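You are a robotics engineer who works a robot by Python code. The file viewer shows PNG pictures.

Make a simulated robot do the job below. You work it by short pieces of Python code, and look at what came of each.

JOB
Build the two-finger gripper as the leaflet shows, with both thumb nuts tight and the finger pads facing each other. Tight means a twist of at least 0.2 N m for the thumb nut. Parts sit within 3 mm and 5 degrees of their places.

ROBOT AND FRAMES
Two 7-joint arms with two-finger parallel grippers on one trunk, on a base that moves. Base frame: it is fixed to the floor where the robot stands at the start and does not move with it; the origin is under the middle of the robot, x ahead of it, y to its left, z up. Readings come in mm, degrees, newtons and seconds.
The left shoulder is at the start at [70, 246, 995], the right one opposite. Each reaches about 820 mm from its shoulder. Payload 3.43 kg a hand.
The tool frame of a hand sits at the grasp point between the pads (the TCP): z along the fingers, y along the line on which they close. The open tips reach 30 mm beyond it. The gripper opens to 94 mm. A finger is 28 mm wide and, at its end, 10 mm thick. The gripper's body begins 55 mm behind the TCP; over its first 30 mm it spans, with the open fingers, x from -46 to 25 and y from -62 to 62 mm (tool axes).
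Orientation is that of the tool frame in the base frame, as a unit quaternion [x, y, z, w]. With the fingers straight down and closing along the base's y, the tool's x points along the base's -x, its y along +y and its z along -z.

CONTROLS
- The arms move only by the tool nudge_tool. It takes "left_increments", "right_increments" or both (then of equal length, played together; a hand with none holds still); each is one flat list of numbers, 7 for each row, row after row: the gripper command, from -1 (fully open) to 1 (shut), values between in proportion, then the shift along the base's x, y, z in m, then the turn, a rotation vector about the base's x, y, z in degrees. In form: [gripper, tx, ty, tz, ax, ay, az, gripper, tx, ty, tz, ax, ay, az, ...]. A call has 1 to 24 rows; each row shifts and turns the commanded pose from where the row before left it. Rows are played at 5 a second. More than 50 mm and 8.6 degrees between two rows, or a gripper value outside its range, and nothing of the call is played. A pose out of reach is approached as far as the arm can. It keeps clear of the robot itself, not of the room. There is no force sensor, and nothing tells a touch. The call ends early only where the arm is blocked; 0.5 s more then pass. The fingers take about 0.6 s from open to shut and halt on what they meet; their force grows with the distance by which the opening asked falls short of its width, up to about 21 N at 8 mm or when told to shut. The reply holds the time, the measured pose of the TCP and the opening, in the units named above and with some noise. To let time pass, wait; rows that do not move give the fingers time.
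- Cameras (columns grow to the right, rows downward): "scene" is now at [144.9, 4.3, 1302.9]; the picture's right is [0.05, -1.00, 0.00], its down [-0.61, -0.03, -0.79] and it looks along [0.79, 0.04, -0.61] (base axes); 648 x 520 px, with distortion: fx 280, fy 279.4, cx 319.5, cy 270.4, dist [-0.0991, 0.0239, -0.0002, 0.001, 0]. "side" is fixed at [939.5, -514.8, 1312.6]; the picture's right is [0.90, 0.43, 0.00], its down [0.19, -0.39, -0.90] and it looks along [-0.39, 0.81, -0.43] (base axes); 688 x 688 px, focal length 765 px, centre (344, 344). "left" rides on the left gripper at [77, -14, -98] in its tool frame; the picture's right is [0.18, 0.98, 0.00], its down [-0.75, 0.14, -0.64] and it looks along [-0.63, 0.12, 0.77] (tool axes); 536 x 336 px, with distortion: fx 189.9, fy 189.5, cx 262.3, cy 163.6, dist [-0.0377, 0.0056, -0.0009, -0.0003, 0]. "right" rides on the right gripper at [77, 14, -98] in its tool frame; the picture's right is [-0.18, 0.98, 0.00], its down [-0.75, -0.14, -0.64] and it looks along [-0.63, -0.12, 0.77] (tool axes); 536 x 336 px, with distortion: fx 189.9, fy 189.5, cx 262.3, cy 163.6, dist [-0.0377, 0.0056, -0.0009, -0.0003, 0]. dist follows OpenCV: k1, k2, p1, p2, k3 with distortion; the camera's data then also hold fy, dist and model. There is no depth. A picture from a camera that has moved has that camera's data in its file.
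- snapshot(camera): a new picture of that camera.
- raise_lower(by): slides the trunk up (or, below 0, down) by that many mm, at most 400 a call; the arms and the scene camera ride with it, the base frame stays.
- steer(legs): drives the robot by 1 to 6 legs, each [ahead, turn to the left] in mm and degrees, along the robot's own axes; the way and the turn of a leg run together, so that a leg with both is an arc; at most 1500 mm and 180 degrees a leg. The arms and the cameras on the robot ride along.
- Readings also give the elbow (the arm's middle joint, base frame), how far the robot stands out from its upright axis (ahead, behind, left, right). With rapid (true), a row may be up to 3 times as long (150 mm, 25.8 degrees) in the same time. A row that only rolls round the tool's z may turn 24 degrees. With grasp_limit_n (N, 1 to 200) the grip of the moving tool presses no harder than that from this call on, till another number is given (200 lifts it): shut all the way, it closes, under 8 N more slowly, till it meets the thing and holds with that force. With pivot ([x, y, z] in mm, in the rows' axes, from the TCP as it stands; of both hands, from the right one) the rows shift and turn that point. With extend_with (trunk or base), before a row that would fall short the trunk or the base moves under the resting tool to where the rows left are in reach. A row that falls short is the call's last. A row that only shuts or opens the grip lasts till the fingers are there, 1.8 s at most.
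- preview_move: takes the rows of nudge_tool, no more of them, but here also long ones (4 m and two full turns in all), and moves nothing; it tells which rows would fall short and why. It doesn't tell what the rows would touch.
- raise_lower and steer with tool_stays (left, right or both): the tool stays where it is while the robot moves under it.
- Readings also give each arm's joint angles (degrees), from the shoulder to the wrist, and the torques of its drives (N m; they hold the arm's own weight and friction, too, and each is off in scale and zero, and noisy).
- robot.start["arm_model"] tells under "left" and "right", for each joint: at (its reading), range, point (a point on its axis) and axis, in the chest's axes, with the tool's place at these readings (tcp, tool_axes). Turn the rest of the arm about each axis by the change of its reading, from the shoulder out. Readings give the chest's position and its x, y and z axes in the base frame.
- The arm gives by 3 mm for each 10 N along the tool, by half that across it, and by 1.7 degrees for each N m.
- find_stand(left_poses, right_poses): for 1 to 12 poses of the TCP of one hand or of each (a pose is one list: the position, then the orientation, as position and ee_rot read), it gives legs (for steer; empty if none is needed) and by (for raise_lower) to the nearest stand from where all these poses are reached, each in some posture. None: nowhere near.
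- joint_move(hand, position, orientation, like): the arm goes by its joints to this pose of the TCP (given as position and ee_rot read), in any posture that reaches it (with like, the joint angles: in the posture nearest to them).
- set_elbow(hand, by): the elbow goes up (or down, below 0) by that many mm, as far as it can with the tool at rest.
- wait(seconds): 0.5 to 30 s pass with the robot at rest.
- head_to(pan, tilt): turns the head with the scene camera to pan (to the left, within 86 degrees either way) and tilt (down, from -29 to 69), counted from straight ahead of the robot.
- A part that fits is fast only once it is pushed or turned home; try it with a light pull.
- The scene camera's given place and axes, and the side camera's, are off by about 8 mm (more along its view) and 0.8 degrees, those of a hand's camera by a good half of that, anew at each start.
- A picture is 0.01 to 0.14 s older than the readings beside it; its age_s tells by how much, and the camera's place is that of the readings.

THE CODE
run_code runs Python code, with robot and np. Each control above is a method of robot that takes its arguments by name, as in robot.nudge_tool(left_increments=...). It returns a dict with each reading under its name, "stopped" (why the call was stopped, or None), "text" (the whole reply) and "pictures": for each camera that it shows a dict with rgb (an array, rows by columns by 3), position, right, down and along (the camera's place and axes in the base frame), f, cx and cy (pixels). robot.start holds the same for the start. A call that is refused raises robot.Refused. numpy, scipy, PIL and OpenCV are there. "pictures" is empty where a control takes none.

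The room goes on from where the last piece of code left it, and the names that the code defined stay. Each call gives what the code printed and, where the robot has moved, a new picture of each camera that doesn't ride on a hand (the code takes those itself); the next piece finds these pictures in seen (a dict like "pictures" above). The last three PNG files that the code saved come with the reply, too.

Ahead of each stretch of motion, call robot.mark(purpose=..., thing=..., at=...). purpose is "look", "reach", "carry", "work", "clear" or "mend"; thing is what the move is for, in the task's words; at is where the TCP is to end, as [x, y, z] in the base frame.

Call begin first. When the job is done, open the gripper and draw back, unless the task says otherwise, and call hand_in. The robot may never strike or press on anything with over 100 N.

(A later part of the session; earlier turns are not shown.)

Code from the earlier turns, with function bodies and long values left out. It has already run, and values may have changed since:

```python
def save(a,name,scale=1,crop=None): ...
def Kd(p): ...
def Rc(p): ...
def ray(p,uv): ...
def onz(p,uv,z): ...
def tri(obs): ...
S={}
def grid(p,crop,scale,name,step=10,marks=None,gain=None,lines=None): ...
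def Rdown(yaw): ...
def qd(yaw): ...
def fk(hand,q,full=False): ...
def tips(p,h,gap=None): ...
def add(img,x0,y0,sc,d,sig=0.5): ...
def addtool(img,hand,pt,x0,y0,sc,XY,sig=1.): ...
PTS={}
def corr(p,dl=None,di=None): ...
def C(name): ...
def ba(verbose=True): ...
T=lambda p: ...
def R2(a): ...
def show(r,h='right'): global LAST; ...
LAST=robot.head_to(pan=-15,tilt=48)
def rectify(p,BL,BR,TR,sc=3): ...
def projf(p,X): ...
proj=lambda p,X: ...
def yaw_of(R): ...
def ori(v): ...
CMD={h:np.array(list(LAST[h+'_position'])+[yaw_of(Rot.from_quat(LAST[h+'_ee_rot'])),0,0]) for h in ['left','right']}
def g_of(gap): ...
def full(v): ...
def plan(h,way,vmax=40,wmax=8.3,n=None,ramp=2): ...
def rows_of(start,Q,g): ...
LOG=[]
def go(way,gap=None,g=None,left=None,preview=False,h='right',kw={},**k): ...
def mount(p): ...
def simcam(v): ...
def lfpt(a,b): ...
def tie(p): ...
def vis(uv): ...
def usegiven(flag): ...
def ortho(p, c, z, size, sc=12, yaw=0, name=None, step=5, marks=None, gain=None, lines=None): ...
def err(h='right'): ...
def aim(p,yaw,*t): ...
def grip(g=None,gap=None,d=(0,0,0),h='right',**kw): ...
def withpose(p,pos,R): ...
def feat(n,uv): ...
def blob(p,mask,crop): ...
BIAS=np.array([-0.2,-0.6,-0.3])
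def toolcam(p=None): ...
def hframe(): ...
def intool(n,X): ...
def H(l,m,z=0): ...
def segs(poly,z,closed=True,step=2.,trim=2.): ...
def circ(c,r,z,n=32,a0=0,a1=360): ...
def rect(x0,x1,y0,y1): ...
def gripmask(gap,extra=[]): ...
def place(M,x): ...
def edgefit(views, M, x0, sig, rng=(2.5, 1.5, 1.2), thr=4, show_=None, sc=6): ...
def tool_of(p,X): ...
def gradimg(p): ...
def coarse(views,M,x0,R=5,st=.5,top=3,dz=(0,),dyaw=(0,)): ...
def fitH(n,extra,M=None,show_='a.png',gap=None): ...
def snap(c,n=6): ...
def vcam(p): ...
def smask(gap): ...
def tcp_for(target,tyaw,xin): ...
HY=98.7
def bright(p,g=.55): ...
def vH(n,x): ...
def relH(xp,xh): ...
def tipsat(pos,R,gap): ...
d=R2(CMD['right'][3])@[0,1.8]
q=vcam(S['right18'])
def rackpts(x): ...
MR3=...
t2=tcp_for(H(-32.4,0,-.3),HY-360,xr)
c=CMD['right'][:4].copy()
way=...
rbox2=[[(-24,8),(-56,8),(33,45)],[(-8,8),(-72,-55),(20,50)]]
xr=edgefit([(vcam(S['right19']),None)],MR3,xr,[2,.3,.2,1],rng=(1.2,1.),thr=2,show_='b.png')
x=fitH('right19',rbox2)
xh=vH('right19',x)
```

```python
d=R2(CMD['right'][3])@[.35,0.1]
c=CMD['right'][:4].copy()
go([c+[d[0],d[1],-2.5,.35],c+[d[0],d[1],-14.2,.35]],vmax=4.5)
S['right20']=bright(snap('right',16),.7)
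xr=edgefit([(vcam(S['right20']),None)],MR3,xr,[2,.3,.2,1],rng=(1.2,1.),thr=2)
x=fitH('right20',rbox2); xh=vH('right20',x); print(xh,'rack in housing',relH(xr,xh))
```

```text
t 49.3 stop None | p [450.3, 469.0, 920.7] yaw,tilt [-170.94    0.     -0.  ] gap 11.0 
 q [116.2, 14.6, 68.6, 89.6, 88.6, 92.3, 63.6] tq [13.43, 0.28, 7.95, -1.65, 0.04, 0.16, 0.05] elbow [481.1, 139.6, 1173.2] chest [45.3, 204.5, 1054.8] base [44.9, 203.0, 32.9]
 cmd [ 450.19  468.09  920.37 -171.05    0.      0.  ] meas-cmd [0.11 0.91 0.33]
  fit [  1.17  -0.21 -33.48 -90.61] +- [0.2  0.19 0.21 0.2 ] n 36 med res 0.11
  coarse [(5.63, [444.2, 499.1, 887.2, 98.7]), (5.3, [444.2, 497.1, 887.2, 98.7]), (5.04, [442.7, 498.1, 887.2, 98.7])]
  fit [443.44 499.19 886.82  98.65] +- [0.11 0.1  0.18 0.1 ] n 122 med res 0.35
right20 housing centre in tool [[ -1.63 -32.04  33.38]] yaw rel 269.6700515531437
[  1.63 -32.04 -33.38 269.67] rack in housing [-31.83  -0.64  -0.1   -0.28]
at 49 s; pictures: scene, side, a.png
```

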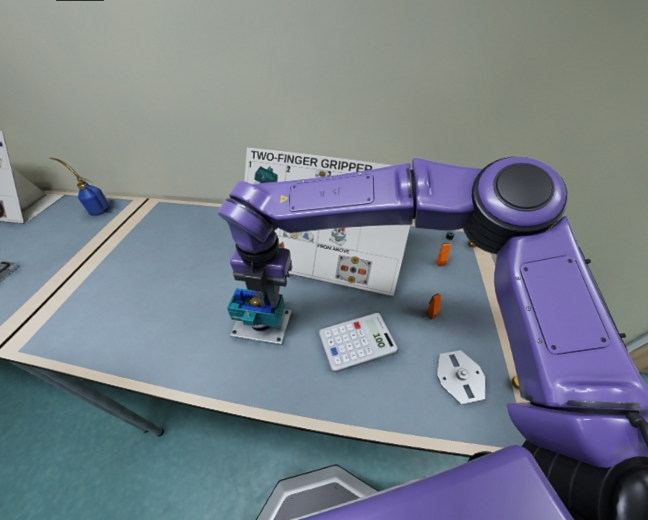

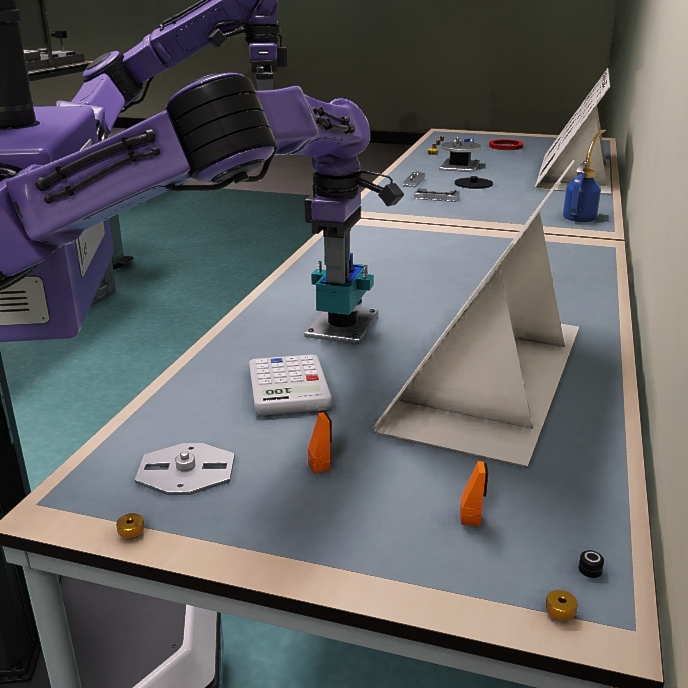

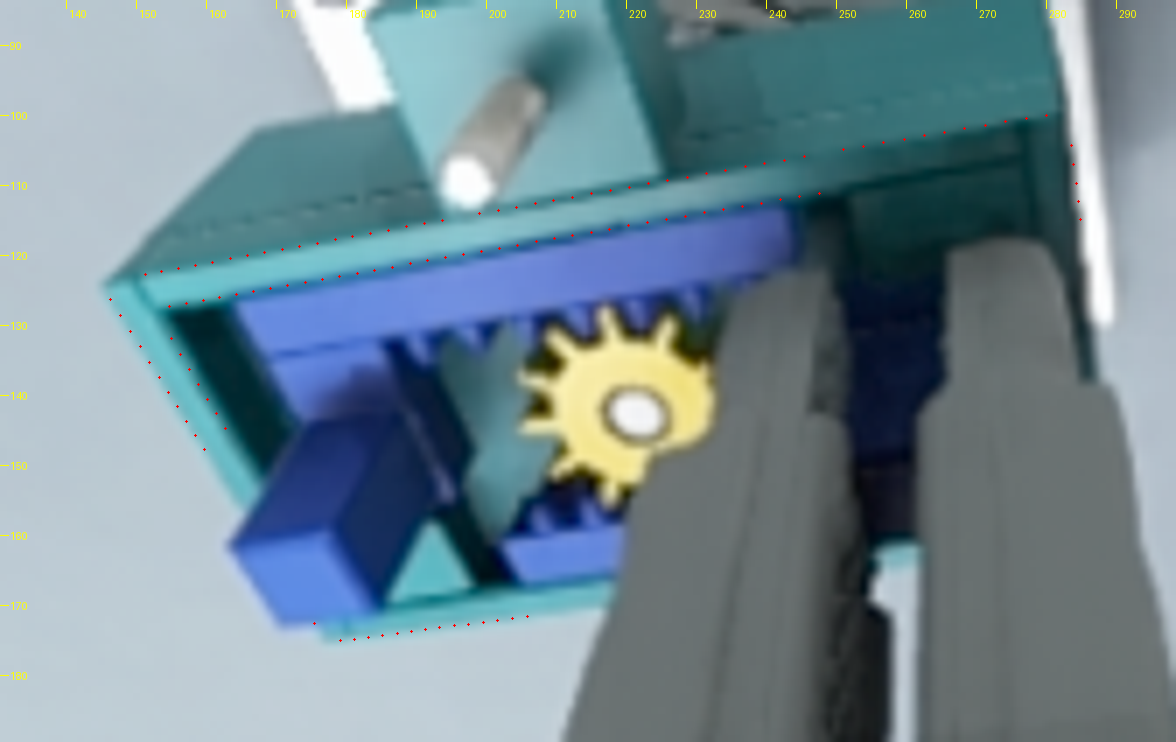

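```python
c=CMD['right'][:4].copy()
robot.mark(purpose='clear',thing='second rack',at=[float(c[0]),float(c[1]),985])
grip(gap=24)
go([c+[0,0,24,0],c+[-2,-6,62,6]],vmax=26)
S['right21']=bright(snap('right',12),.8)
x=fitH('right21',[],show_=None)
ortho(corr(S['right21']),x,x[2]-.3,(110,70),12,x[3],'a.png')
ortho(corr(S['right21']),x,x[2]+23,(110,70),12,x[3],'b.png')
ortho(C('right3'),PTS['cstub'],803.6,(130,120),9,26.7,'c.png',step=10)
```

```text
t 49.8 stop None | p [450.2, 468.3, 917.9] yaw,tilt [-170.94    0.     -0.  ] gap 24.2 
 q [116.0, 14.6, 68.6, 89.7, 88.5, 92.0, 63.8] tq [15.63, 1.87, 8.74, -1.94, -0.03, 0.11, 0.1] elbow [480.7, 142.0, 1172.5] chest [45.4, 204.8, 1054.7] base [44.9, 203.0, 33.0]
 cmd [ 450.19  468.09  920.37 -171.05    0.      0.  ] meas-cmd [ 0.01  0.21 -2.47]
t 51.1 stop None | p [448.9, 463.1, 982.0] yaw,tilt [-165.07   -0.1     0.13] gap 24.2 
 q [122.2, 15.5, 70.9, 88.5, 91.0, 99.1, 53.3] tq [14.61, 2.33, 8.64, -2.53, 0.07, 0.24, 0.01] elbow [473.4, 127.4, 1198.0] chest [45.4, 204.7, 1054.7] base [44.9, 203.0, 33.0]
 cmd [ 448.19  462.09  982.37 -165.05    0.      0.  ] meas-cmd [ 0.71  1.01 -0.37]
  coarse [(5.66, [443.2, 498.6, 887.2, 98.7]), (5.5, [444.7, 495.6, 887.2, 98.7]), (5.35, [443.2, 494.6, 887.2, 98.7])]
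  fit [444.14 498.62 889.19  98.78] +- [0.1  0.06 0.19 0.1 ] n 205 med res 0.2
right21 housing centre in tool [[  5.54 -36.56  92.89]] yaw rel 263.83251754365955
at 51 s; pictures: scene, side, a.png, b.png, c.png
```

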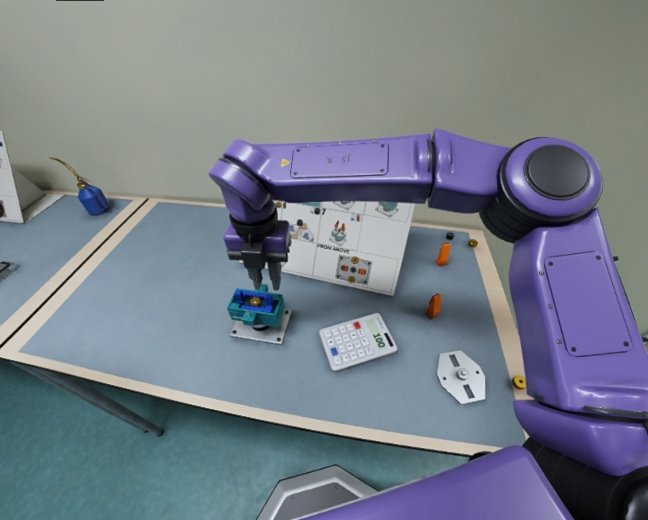

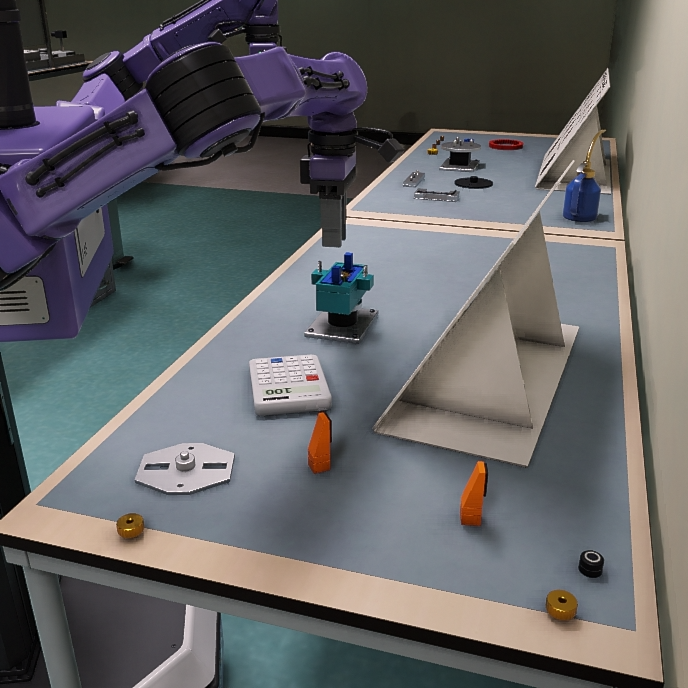

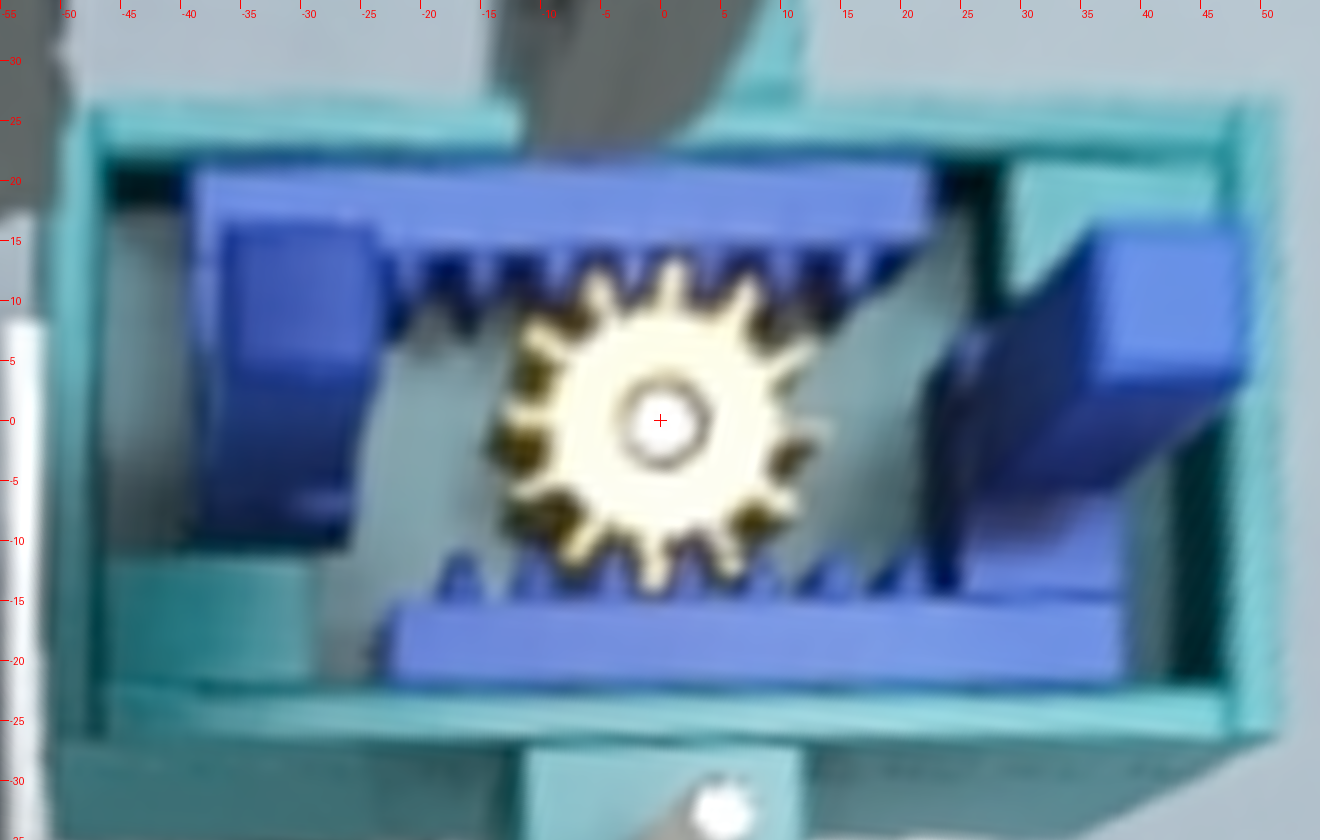

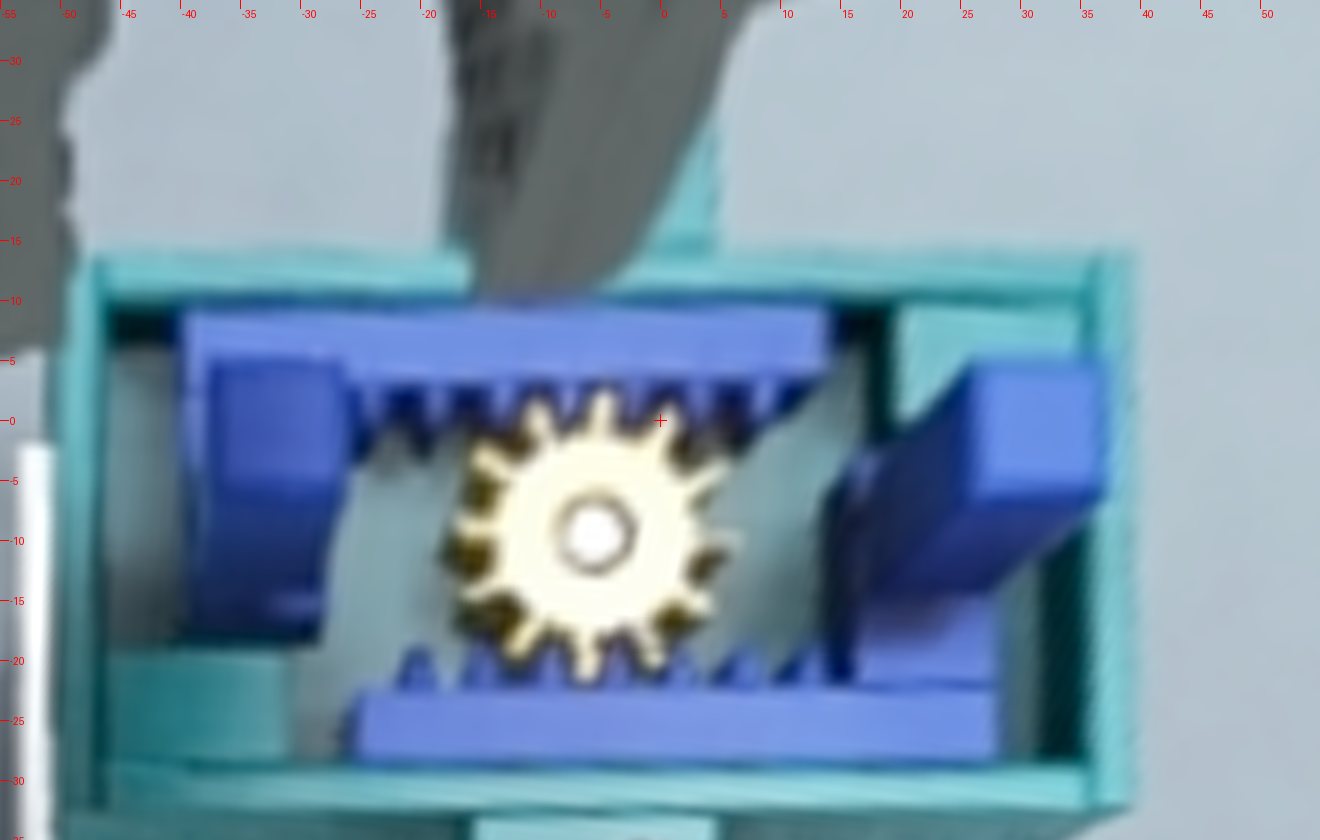

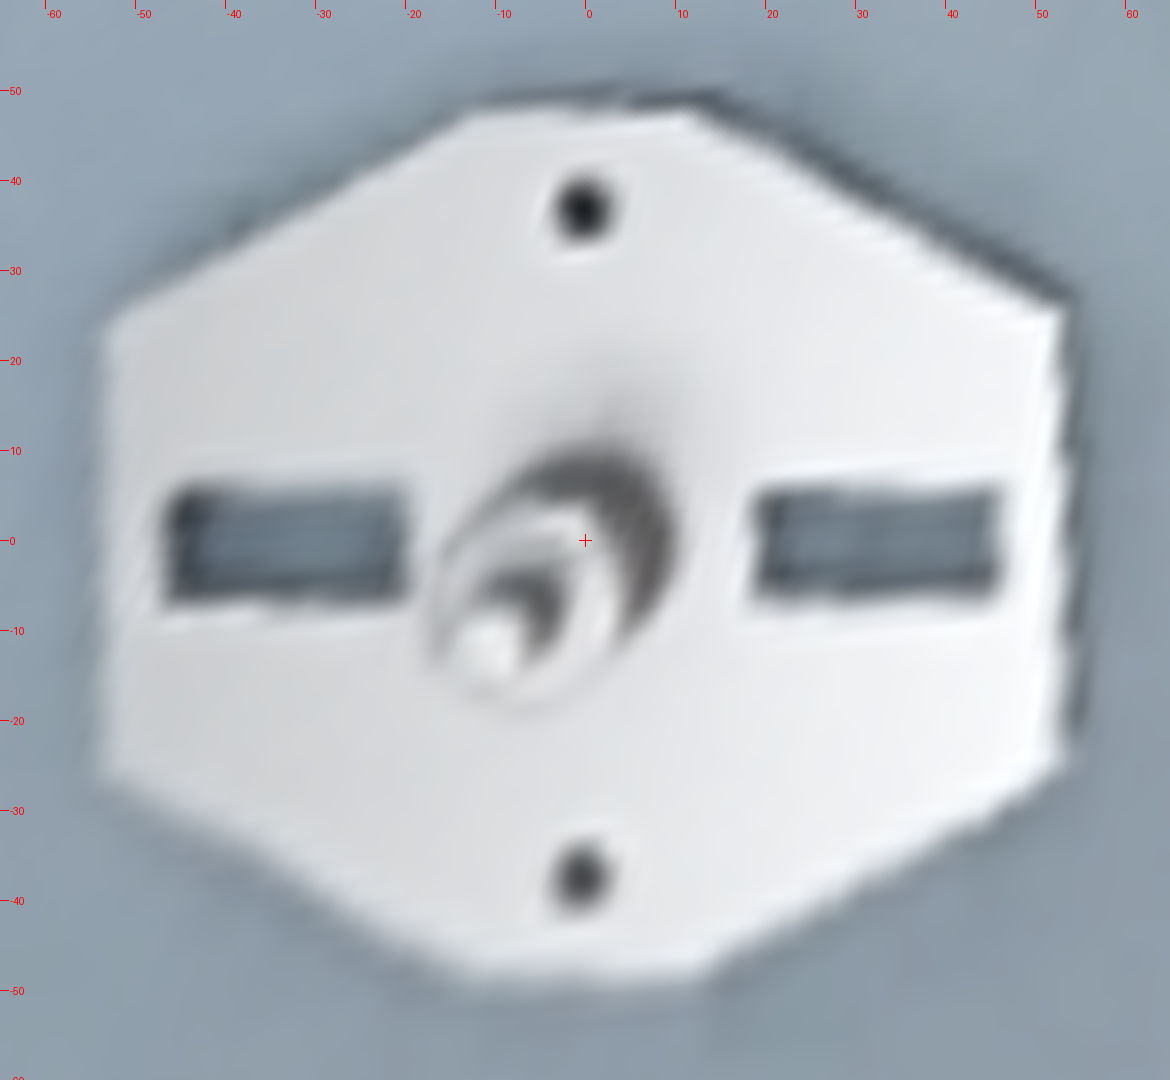

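```python
def chest(r): 
    a=np.array(r['chest axes']); return np.array(r['chest position']),np.degrees(np.arctan2(a[0][1],a[0][0]))
def rebase(r0,r1):
    (c0,h0),(c1,h1)=chest(r0),chest(r1); print('heading',h0,h1,'chest',c0,c1)
    for h in ['left','right']:
        v=CMD[h].copy(); v[:2]=c1[:2]+R2(h1-h0)@(v[:2]-c0[:2]); v[3]+=h1-h0
        print(h,'carried',v,'read',r1[h+'_position'])
        v[:3]=(v[:3]+np.array(r1[h+'_position'])-(BIAS if h=='right' else 0))/2; CMD[h]=v
robot.mark(purpose='reach',thing='cover',at=[456,61,835])
r0=LAST; r1=robot.steer(legs=[[0,-17]]); show(r1); rebase(r0,r1)
way=[(490,150,935,-160),(457,64,868,-153.3)]
go(way,preview=True)
go(way+[(456,61,835,-153.3),(456,61,870,-153.3),(470,250,960,-120),(443.7,499.6,965,-81.3),(443.7,499.6,920,-81.3)],preview=True)
```

```text
t 52.8 stop None | p [505.8, 329.9, 979.9] yaw,tilt [177.71  -0.     0.11] gap 24.2 
 q [122.2, 15.6, 70.9, 88.6, 90.9, 99.1, 53.4] tq [14.74, 2.79, 8.83, -2.65, 0.04, 0.06, 0.07] elbow [430.3, 4.9, 1195.9] chest [45.8, 204.2, 1054.7] base [39.6, 206.8, 15.9]
heading 32.951084969949065 15.765171590665798 chest [  45.4  204.7 1054.7] [  45.8  204.2 1054.7]
left carried [ 298.77  774.73 1092.     15.81    0.      0.  ] read [298.1, 775.2, 1093.8]
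right carried [ 506.66  331.09  982.37 -182.23    0.      0.  ] read [505.8, 329.9, 979.9]
9 rows: every row is in reach
24 rows: every row is in reach
at 53 s; pictures: scene, side
```

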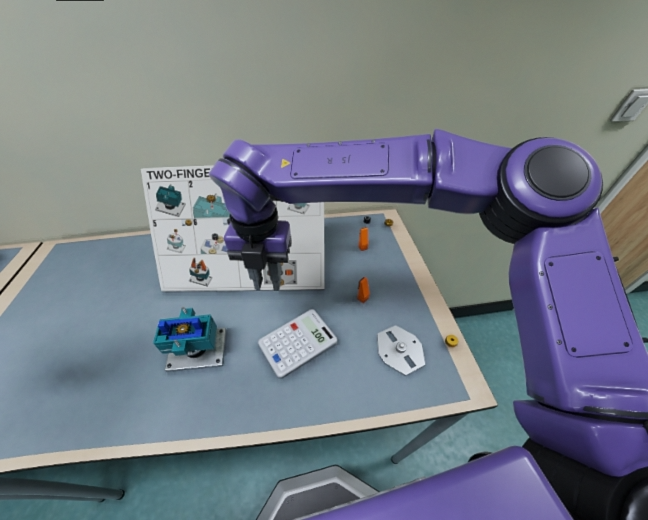

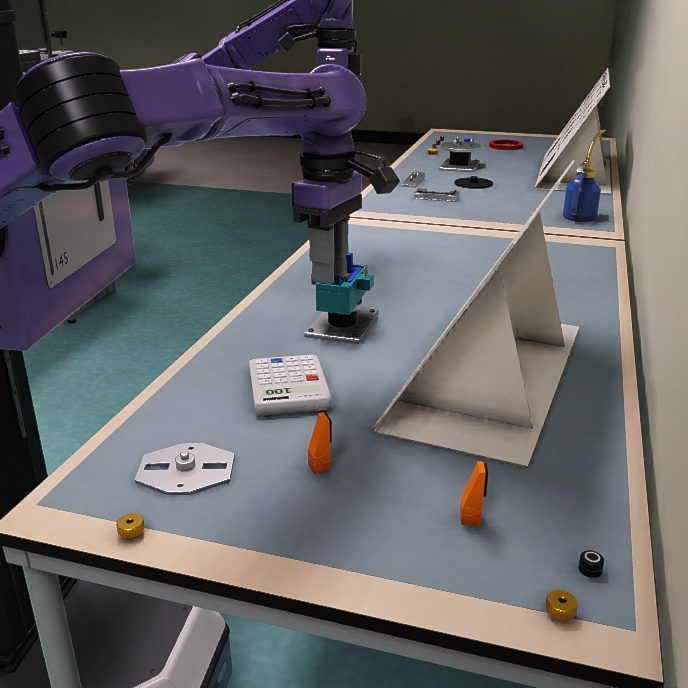

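```python
go([(485,150,935,-162),(456.5,62.5,866,-153.3)],gap=36)
S['right22']=snap('right',12)
oc=[(53,-25.5),(53,25.5),(12,48.5),(-12,48.5),(-53,25.5),(-53,-25.5),(-12,-48.5),(12,-48.5)]
MC=np.vstack([segs(oc,0),segs(rect(19.5,46.5,-6.6,6.6),0),segs(rect(-46.5,-19.5,-6.6,6.6),0),circ((0,37),3.7,0,12),circ((0,-37),3.7,0,12)])
v=[(corr(S['right22']),gripmask(36))]
xc=coarse(v,MC,[456,61,803.6,26.7],R=3)
xc=edgefit(v,MC,xc,[2,2,1,1],rng=(1.5,1.2),show_='a.png')
ortho(corr(S['right22']),xc,xc[2],(120,110),11,xc[3],'b.png',step=10)
```

```text
t 55.1 stop None | p [454.9, 63.7, 864.3] yaw,tilt [-153.18    0.16    0.2 ] gap 35.9 
 q [132.5, 72.4, 46.0, 137.0, 67.5, 95.0, 19.6] tq [7.38, -7.27, 7.95, -0.28, 0.01, 0.16, 0.01] elbow [339.6, -248.4, 1112.1] chest [45.3, 204.5, 1054.7] base [39.6, 206.8, 15.9]
 cmd [ 456.5   62.5  866.  -153.3    0.     0. ] meas-cmd [-1.6  1.2 -1.7]
  coarse [(8.5, [456.0, 60.5, 803.6, 26.7]), (6.22, [454.5, 59.5, 803.6, 26.7]), (5.98, [457.5, 61.5, 803.6, 26.7])]
  fit [456.12  60.33 803.22  26.69] +- [0.07 0.05 0.15 0.08] n 180 med res 0.21
at 55 s; pictures: scene, side, a.png, b.png
```

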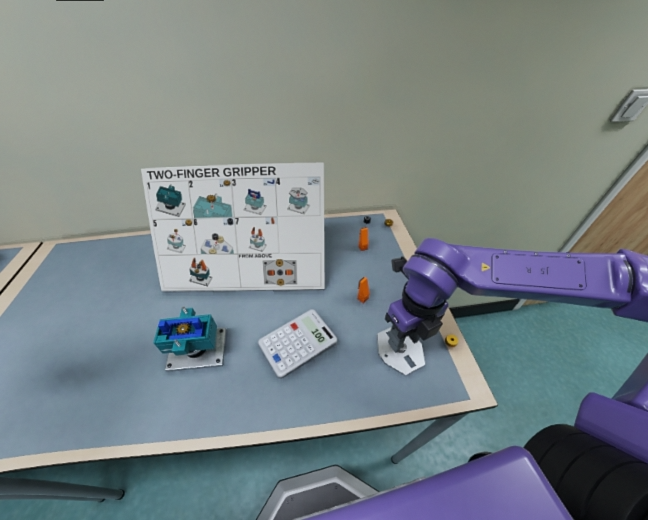

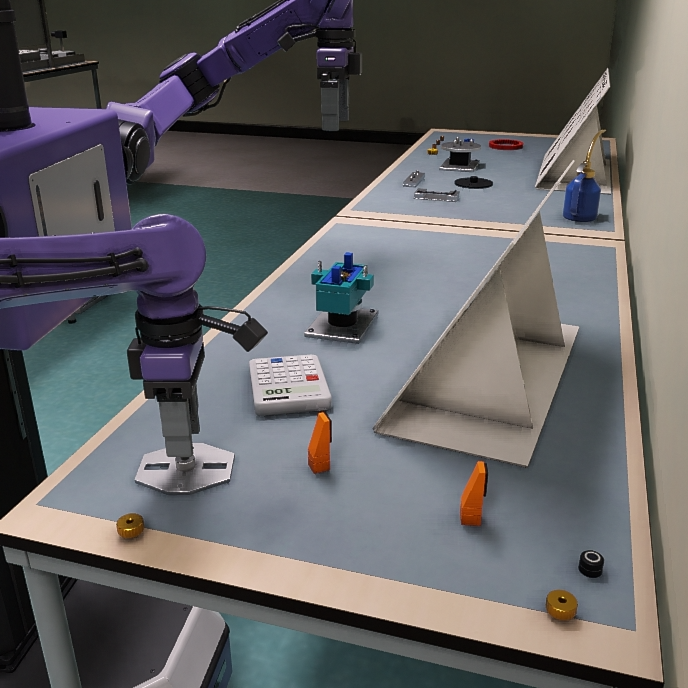

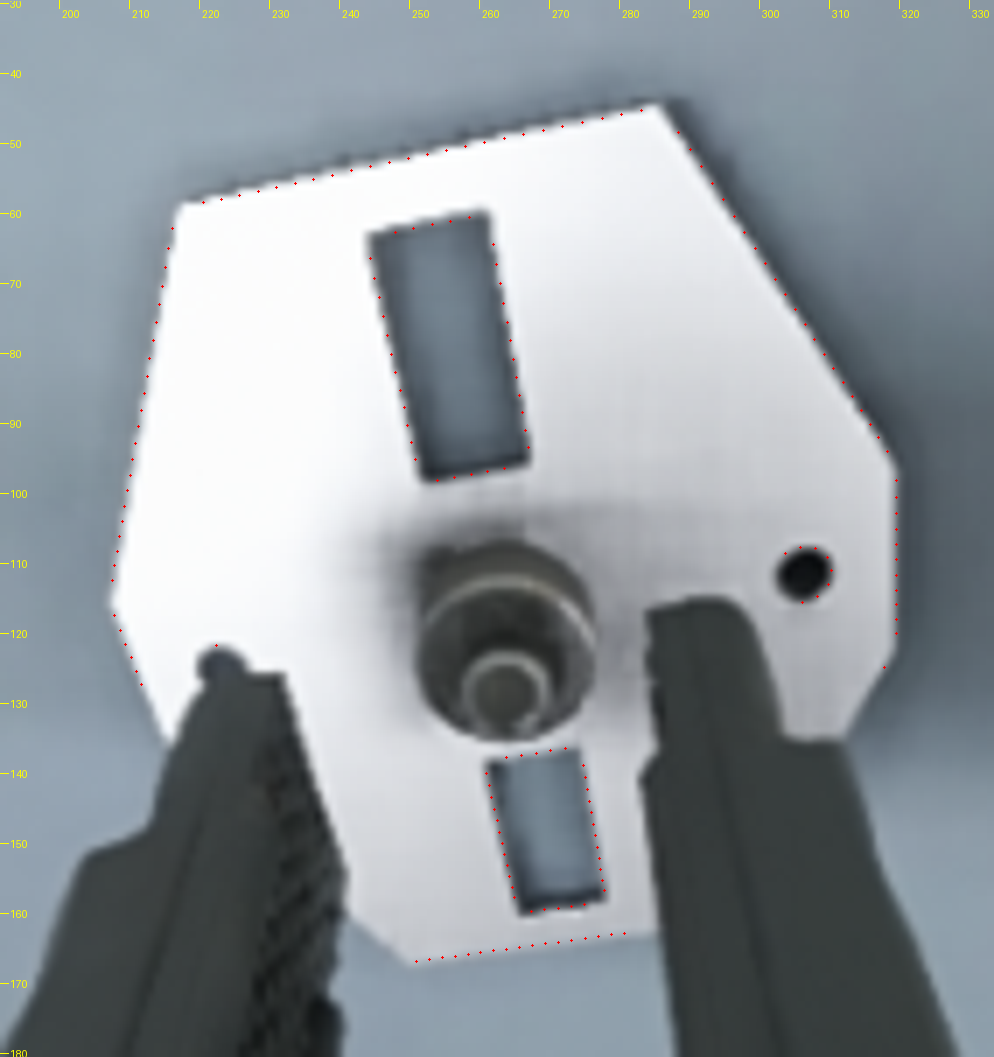

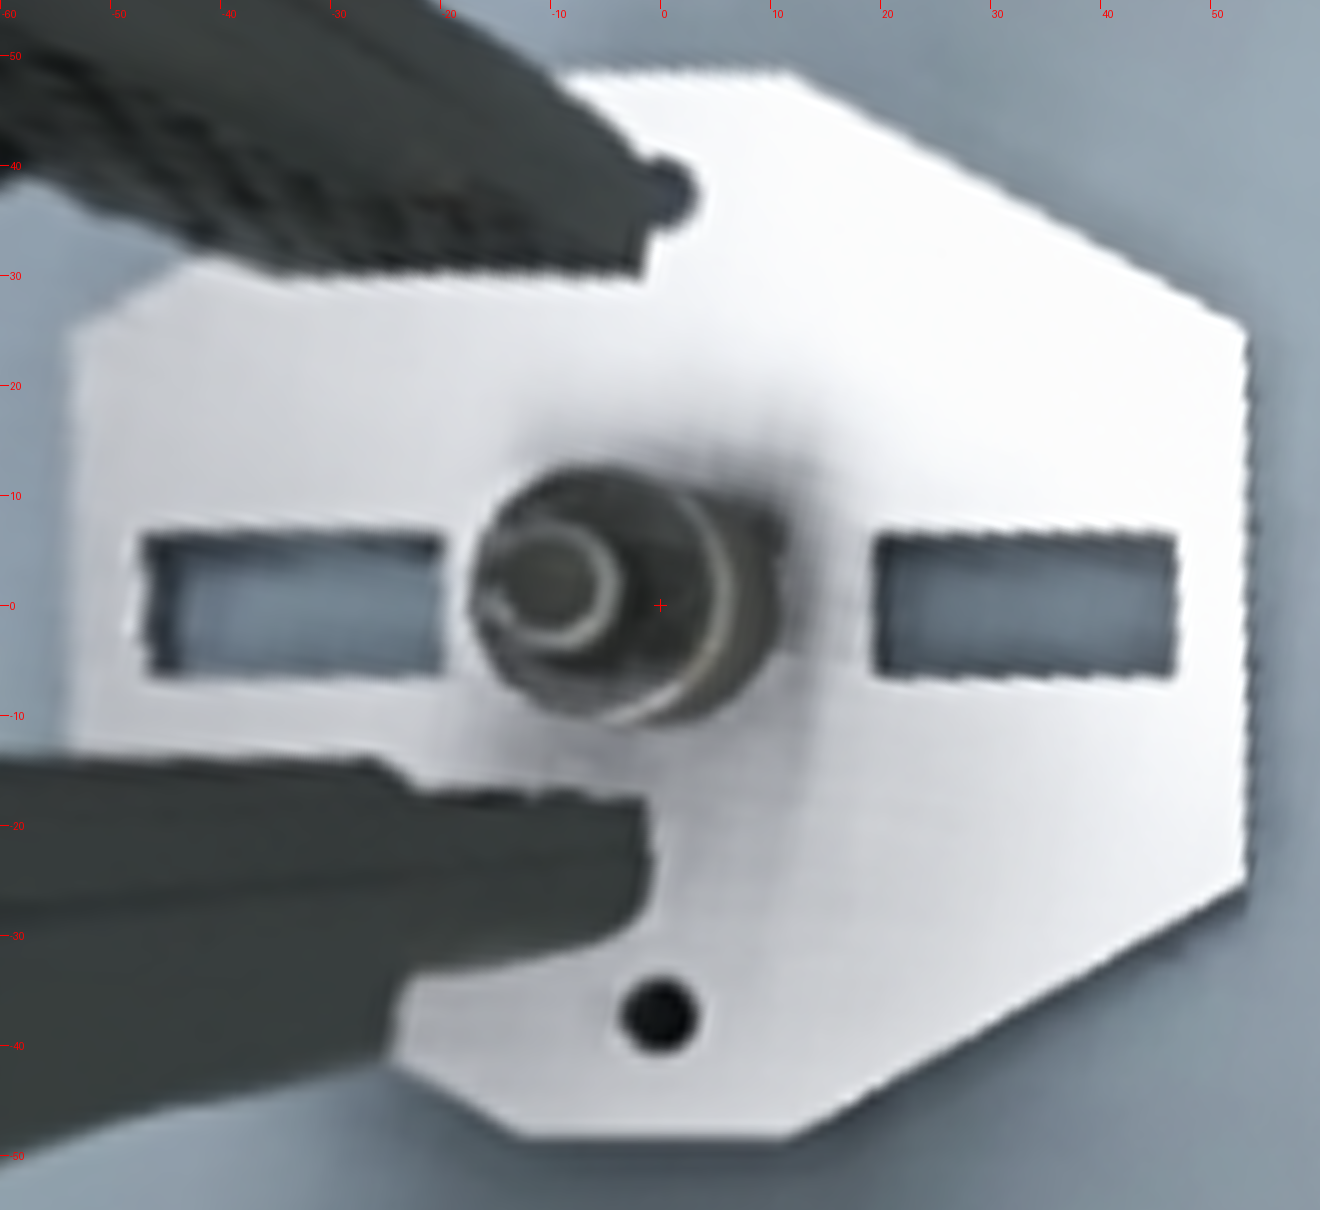

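```python
p=S['right22']; d=np.r_[xc[:2],xc[2]+32]-p['right_p']; print(d)
c=CMD['right'][:4].copy()
go([c+[d[0],d[1],d[2]*.5,0],c+[d[0],d[1],d[2],0]],vmax=14)
S['right23']=snap('right',10)
v=[(vcam(S['right23']),gripmask(36))]
xi=coarse(v,MC,[0,0,-32,180],R=2.5); xi=edgefit(v,MC,xi,[2,2,1,1],rng=(1.5,1.2),show_='a.png')
```

```text
[  0.1   -1.93 -30.2 ]
t 56.1 stop None | p [455.9, 61.4, 834.6] yaw,tilt [-153.18    0.22   -0.05] gap 35.9 
 q [128.7, 71.8, 43.8, 136.6, 64.8, 90.5, 22.2] tq [7.71, -5.62, 7.43, 0.2, -0.09, -0.06, 0.05] elbow [346.6, -247.0, 1108.3] chest [45.5, 204.6, 1054.8] base [39.6, 206.8, 15.9]
 cmd [ 456.6    60.57  835.8  -153.3     0.      0.  ] meas-cmd [-0.7   0.83 -1.2 ]
  coarse [(7.99, [0.0, 0.0, -32.0, 180.0]), (5.45, [2.0, 0.0, -32.0, 180.0]), (5.3, [-2.0, 0.0, -32.0, 180.0])]
  fit [  0.02  -0.16 -32.9  180.  ] +- [0.06 0.04 0.13 0.08] n 166 med res 0.29
at 56 s; pictures: scene, side, a.png
```

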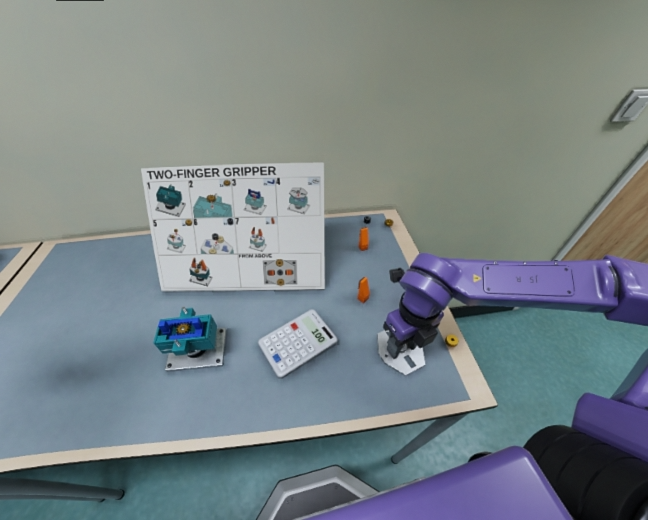

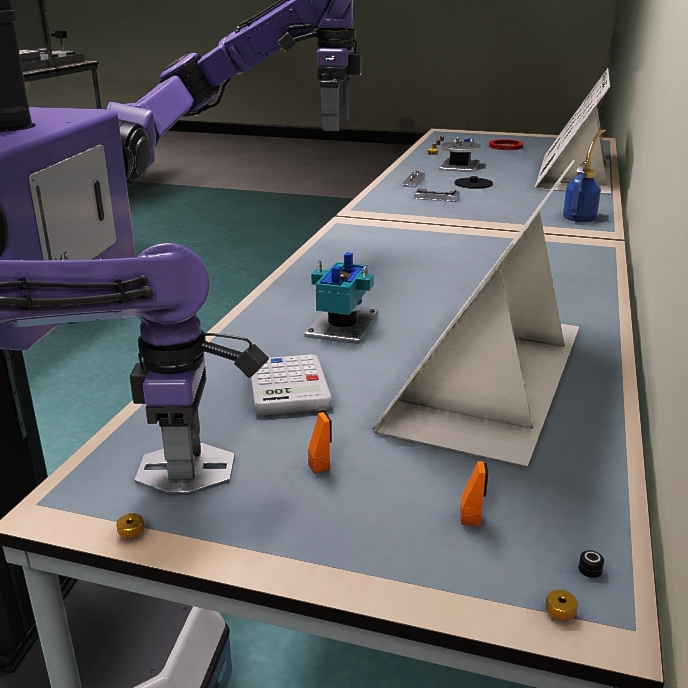

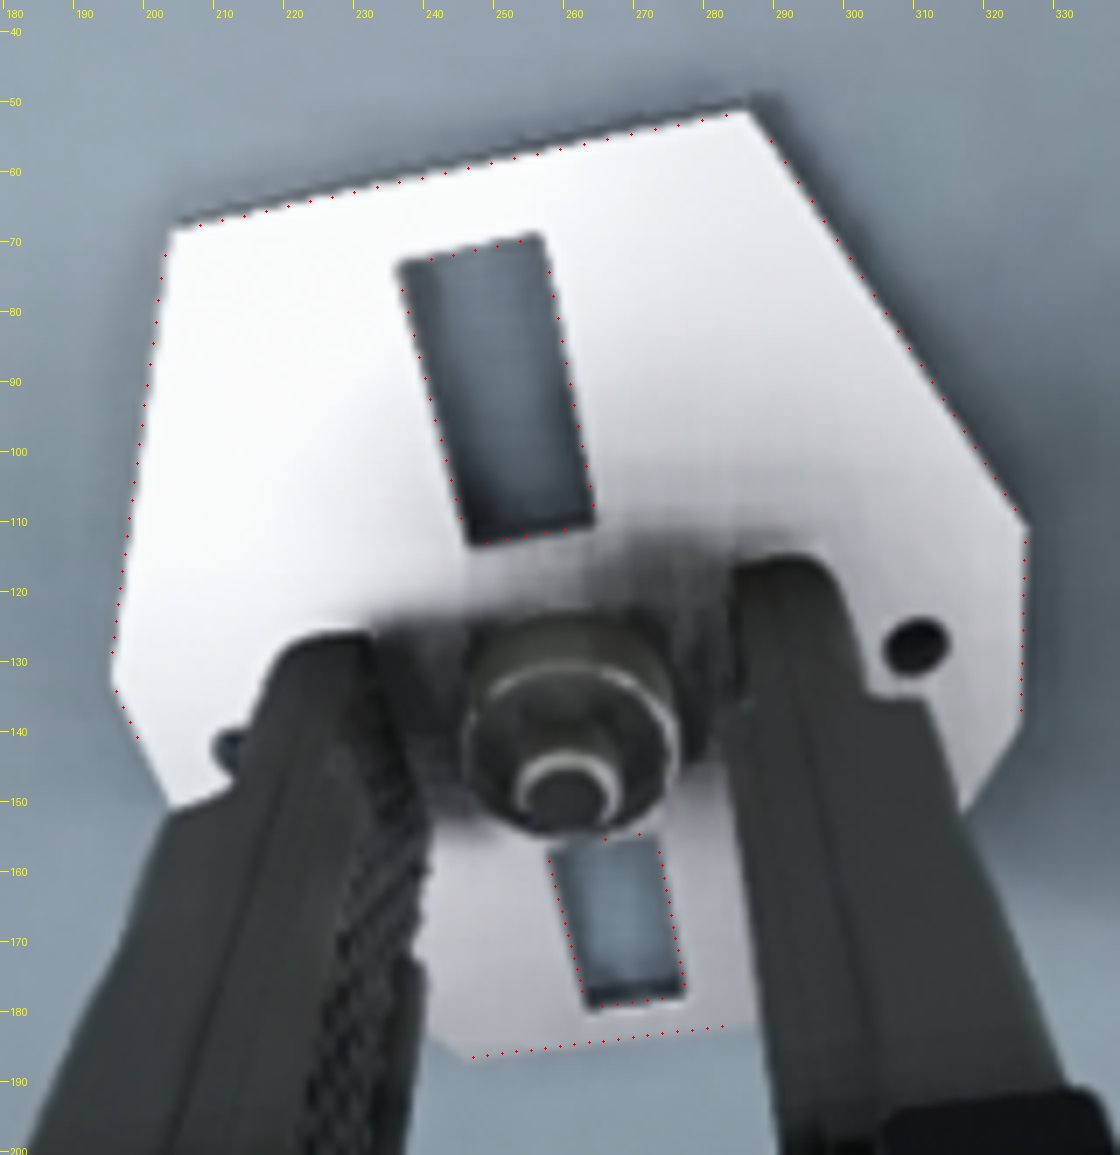

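```python
grip(1,d=(0,0,-1))
S['right24']=snap('right',10)
v=[(vcam(S['right24']),gripmask(LAST['right_finger_gap']))]
xi=edgefit(v,MC,xi+[0,0,1,0],[2,2,1,1],rng=(1.5,1.2))
tcv=tcp_for(H(0,0,4.1),HY,xi); tcv[:3]-=BIAS; print(tcv)
robot.mark(purpose='carry',thing='cover',at=[float(v) for v in tcv[:3]])
c=CMD['right'][:4].copy(); u=R2(HY)@[1,0]
way=[c+[1,4,35,0],(468,200,935,-125),tcv+[-130*u[0],-130*u[1],44,-8],tcv+[-62*u[0],-62*u[1],44,0]]
go(way,preview=True)
go(way,vmax=34)
S['right25']=snap('right',12); S['side25']=snap('side',2)
grid(S['right25'],(130,0,400,200),5,'b.png',20)
v=[(vcam(S['right25']),gripmask(LAST['right_finger_gap']))]
xi6=edgefit(v,MC,np.r_[xi,0,0],[2,2,1,1,2,2],rng=(2,1.5,1.2))
```

```text
t 56.8 stop None | p [455.9, 61.6, 834.6] yaw,tilt [-153.18    0.     -0.  ] gap 21.2 
 q [128.7, 71.9, 43.8, 136.7, 64.6, 90.3, 22.3] tq [6.92, -6.58, 7.33, 0.19, 0.04, 0.12, 0.12] elbow [347.0, -246.2, 1104.5] chest [45.3, 204.7, 1054.7] base [39.6, 206.8, 15.9]
 cmd [ 456.6    60.57  834.8  -153.3     0.      0.  ] meas-cmd [-0.7   1.03 -0.2 ]
  fit [  0.1   -0.38 -33.01 179.89] +- [0.06 0.03 0.11 0.08] n 162 med res 0.29
[444.26 500.36 924.61 -81.19]
12 rows: every row is in reach
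t 60.2 stop None | p [454.0, 439.4, 969.6] yaw,tilt [-81.24   0.17   0.15] gap 21.2 
 q [119.1, -5.1, 73.3, 72.0, 93.7, 99.0, -42.8] tq [14.27, 6.12, 8.87, -2.75, 0.02, -0.01, 0.1] elbow [406.6, 107.2, 1187.5] chest [45.6, 204.5, 1054.7] base [39.6, 206.8, 15.9]
 cmd [453.64 439.07 968.61 -81.19   0.     0.  ] meas-cmd [0.36 0.33 0.99]
  fit [  0.35  -0.59 -33.43 180.07   0.77  -1.82] +- [0.05 0.05 0.12 0.09 0.23 0.23] n 158 med res 0.21
at 60 s; pictures: scene, side, b.png
```

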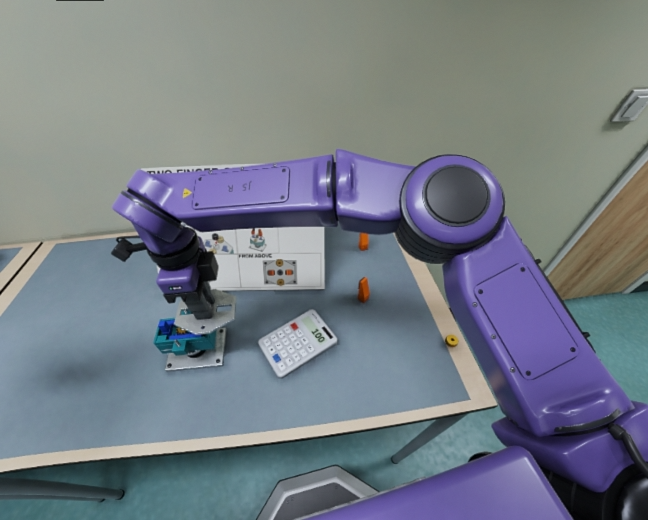

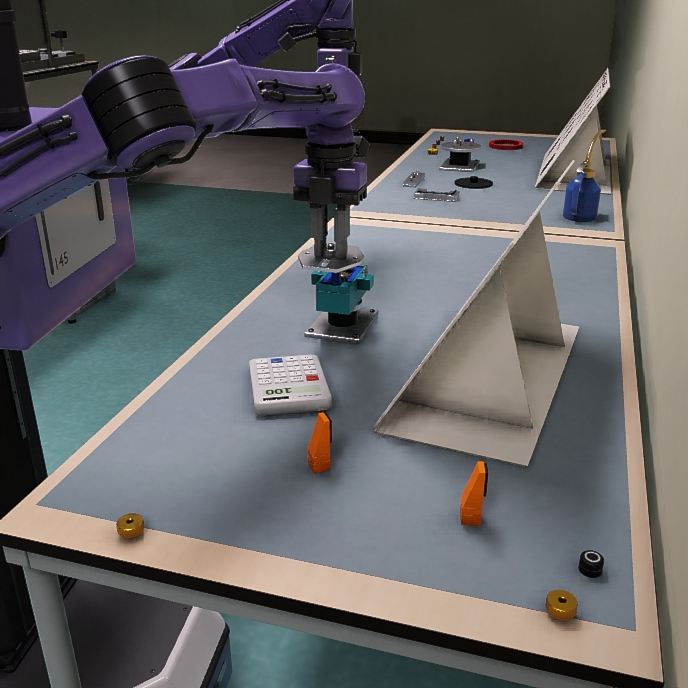

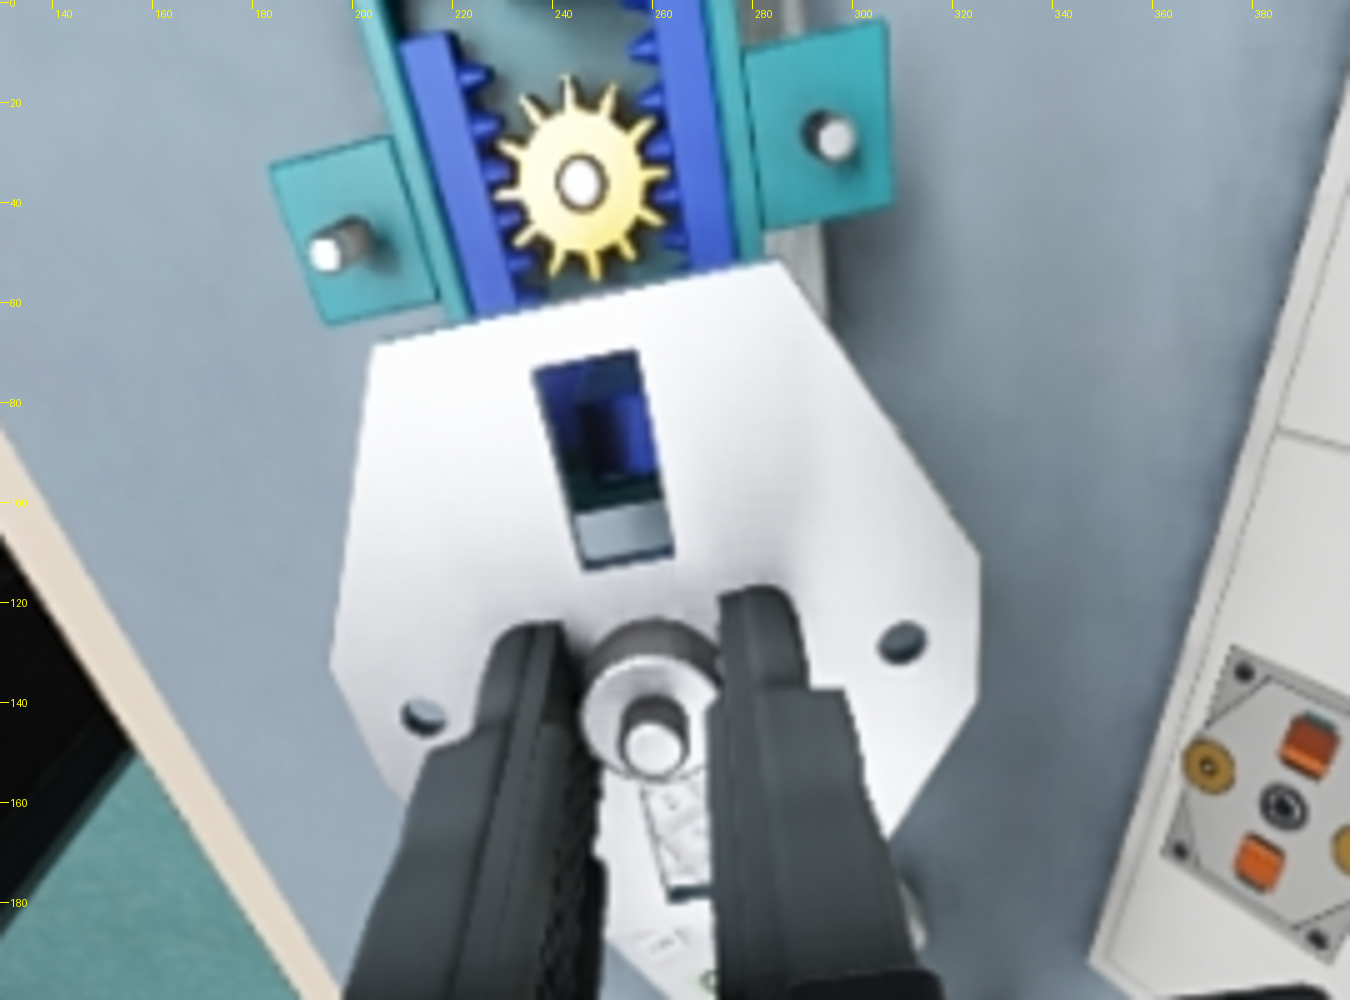

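```python
v=[(vcam(S['right24']),gripmask(21.2))]
edgefit(v,MC,np.r_[xi,0,0],[2,2,1,1,2,2],rng=(2,1.5,1.2))
p=S['right25']; q=vcam(p)
xi=edgefit([(q,gripmask(21.2))],MC,xi,[2,2,1,1],rng=(1.5,1.2))
def cfit(q,c,r,z,mask=None,**k): return edgefit([(q,mask)],circ((0,0),r,0,24,**k),[c[0],c[1],z,0],[2,2,.01,.01],rng=(1.5,1.2))[:3]
zs=903.7-p['right_p'][2]
sN=onz(q,(194.5,50.3),zs); sF=onz(q,(296.7,27.3),zs); pin=onz(q,(245.7,35.9),886.6-p['right_p'][2])
print(sN,sF,np.linalg.norm(sN-sF),(sN+sF)/2,pin,np.degrees(np.arctan2(*(sF-sN)[1::-1])))
for z in [-32,-33]:
    hN=cfit(q,onz(q,(214.3,142.9),z),3.6,z); hF=cfit(q,onz(q,(309.9,128.1),z),3.6,z)
    print(z,hN,hF,np.linalg.norm(hN-hF),(hN+hF)/2,np.degrees(np.arctan2(*(hF-hN)[1::-1])))
print('studs world',p['right_p'][:2]+R2(yaw_of(p['right_R']))@sN[:2],p['right_p'][:2]+R2(yaw_of(p['right_R']))@sF[:2],PTS['studN'],PTS['studF'])
grid(p,(180,0,320,70),10,'a.png',marks=[(194.5,50.3),(296.7,27.3),(245.7,35.9)])
```

```text
fit [  0.18  -0.46 -33.2  180.03   0.29  -1.18] +- [0.04 0.04 0.11 0.07 0.21 0.2 ] n 161 med res 0.19
  fit [  0.25  -0.39 -33.16 179.87] +- [0.07 0.05 0.14 0.1 ] n 160 med res 0.4
[-60.73 -38.23 -64.87] [-60.86  35.91 -64.87] 74.1411319588207 [-60.79  -1.16 -64.87] [-61.    -1.12 -81.97] 90.10351852594653
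  fit [ -0.38 -37.28 -32.     0.  ] +- [0.09 0.09 0.01 0.01] n 24 med res 0.11
  fit [ -0.24  36.77 -32.    -0.  ] +- [0.09 0.09 0.01 0.01] n 24 med res 0.12
-32 [ -0.38 -37.28 -32.  ] [ -0.24  36.77 -32.  ] 74.04459310775415 [ -0.31  -0.25 -32.  ] 89.88874639126576
  fit [  0.21 -37.7  -33.    -0.  ] +- [0.09 0.08 0.01 0.01] n 24 med res 0.07
  fit [  0.35  36.93 -33.     0.  ] +- [0.09 0.08 0.01 0.01] n 24 med res 0.1
-33 [  0.21 -37.7  -33.  ] [  0.35  36.93 -33.  ] 74.63287122468535 [  0.28  -0.38 -33.  ] 89.89826008936411
studs world [406.48 492.82] [479.73 504.3 ] [407.39 493.85 903.57] [480.42 504.73 903.48]
at 60 s; pictures: a.png
```

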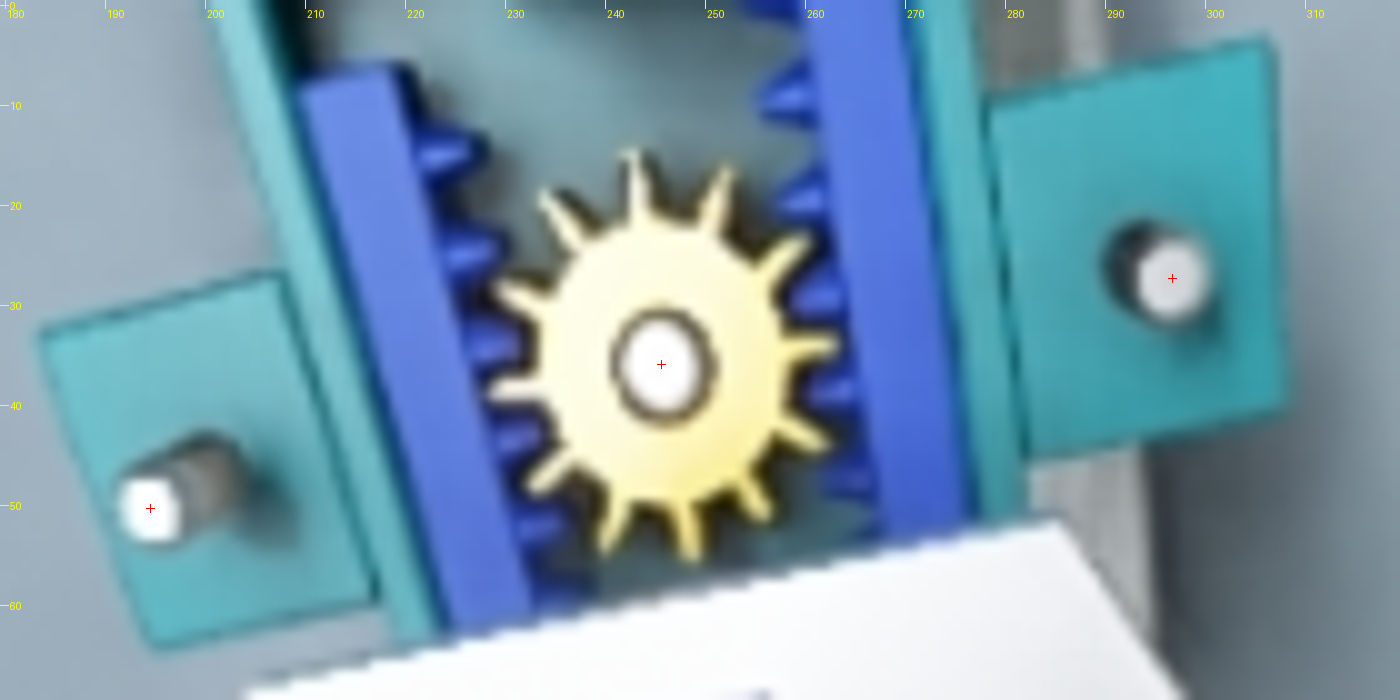

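```python
c=CMD['right'][:4].copy(); d=R2(c[3])@[-60.65,-.88]
t=np.r_[c[:2]+d,949,c[3]+.2]
go([c+[d[0]*.7,d[1]*.7,-3,.15],t+[0,0,7,0],t],vmax=20)
S['right26']=snap('right',12); S['side26']=snap('side',2)
grid(S['right26'],(180,0,350,150),8,'a.png',10,marks=proj(corr(S['right26']),[PTS['bNL'],H(51,-36,-78.7)]))
grid(S['side26'],(300,230,390,320),12,'b.png',10)
```

```text
t 61.7 stop None | p [441.3, 497.8, 948.8] yaw,tilt [-81.24   0.17   0.15] gap 21.2 
 q [114.7, -18.9, 72.1, 54.7, 93.2, 101.0, -46.3] tq [14.93, 5.29, 7.06, -2.48, 0.12, 0.17, 0.04] elbow [384.7, 168.2, 1155.3] chest [45.6, 204.6, 1054.7] base [39.6, 206.8, 15.9]
 cmd [443.48 498.87 949.   -80.99   0.     0.  ] meas-cmd [-2.18 -1.07 -0.2 ]
at 62 s; pictures: scene, side, a.png, b.png
```

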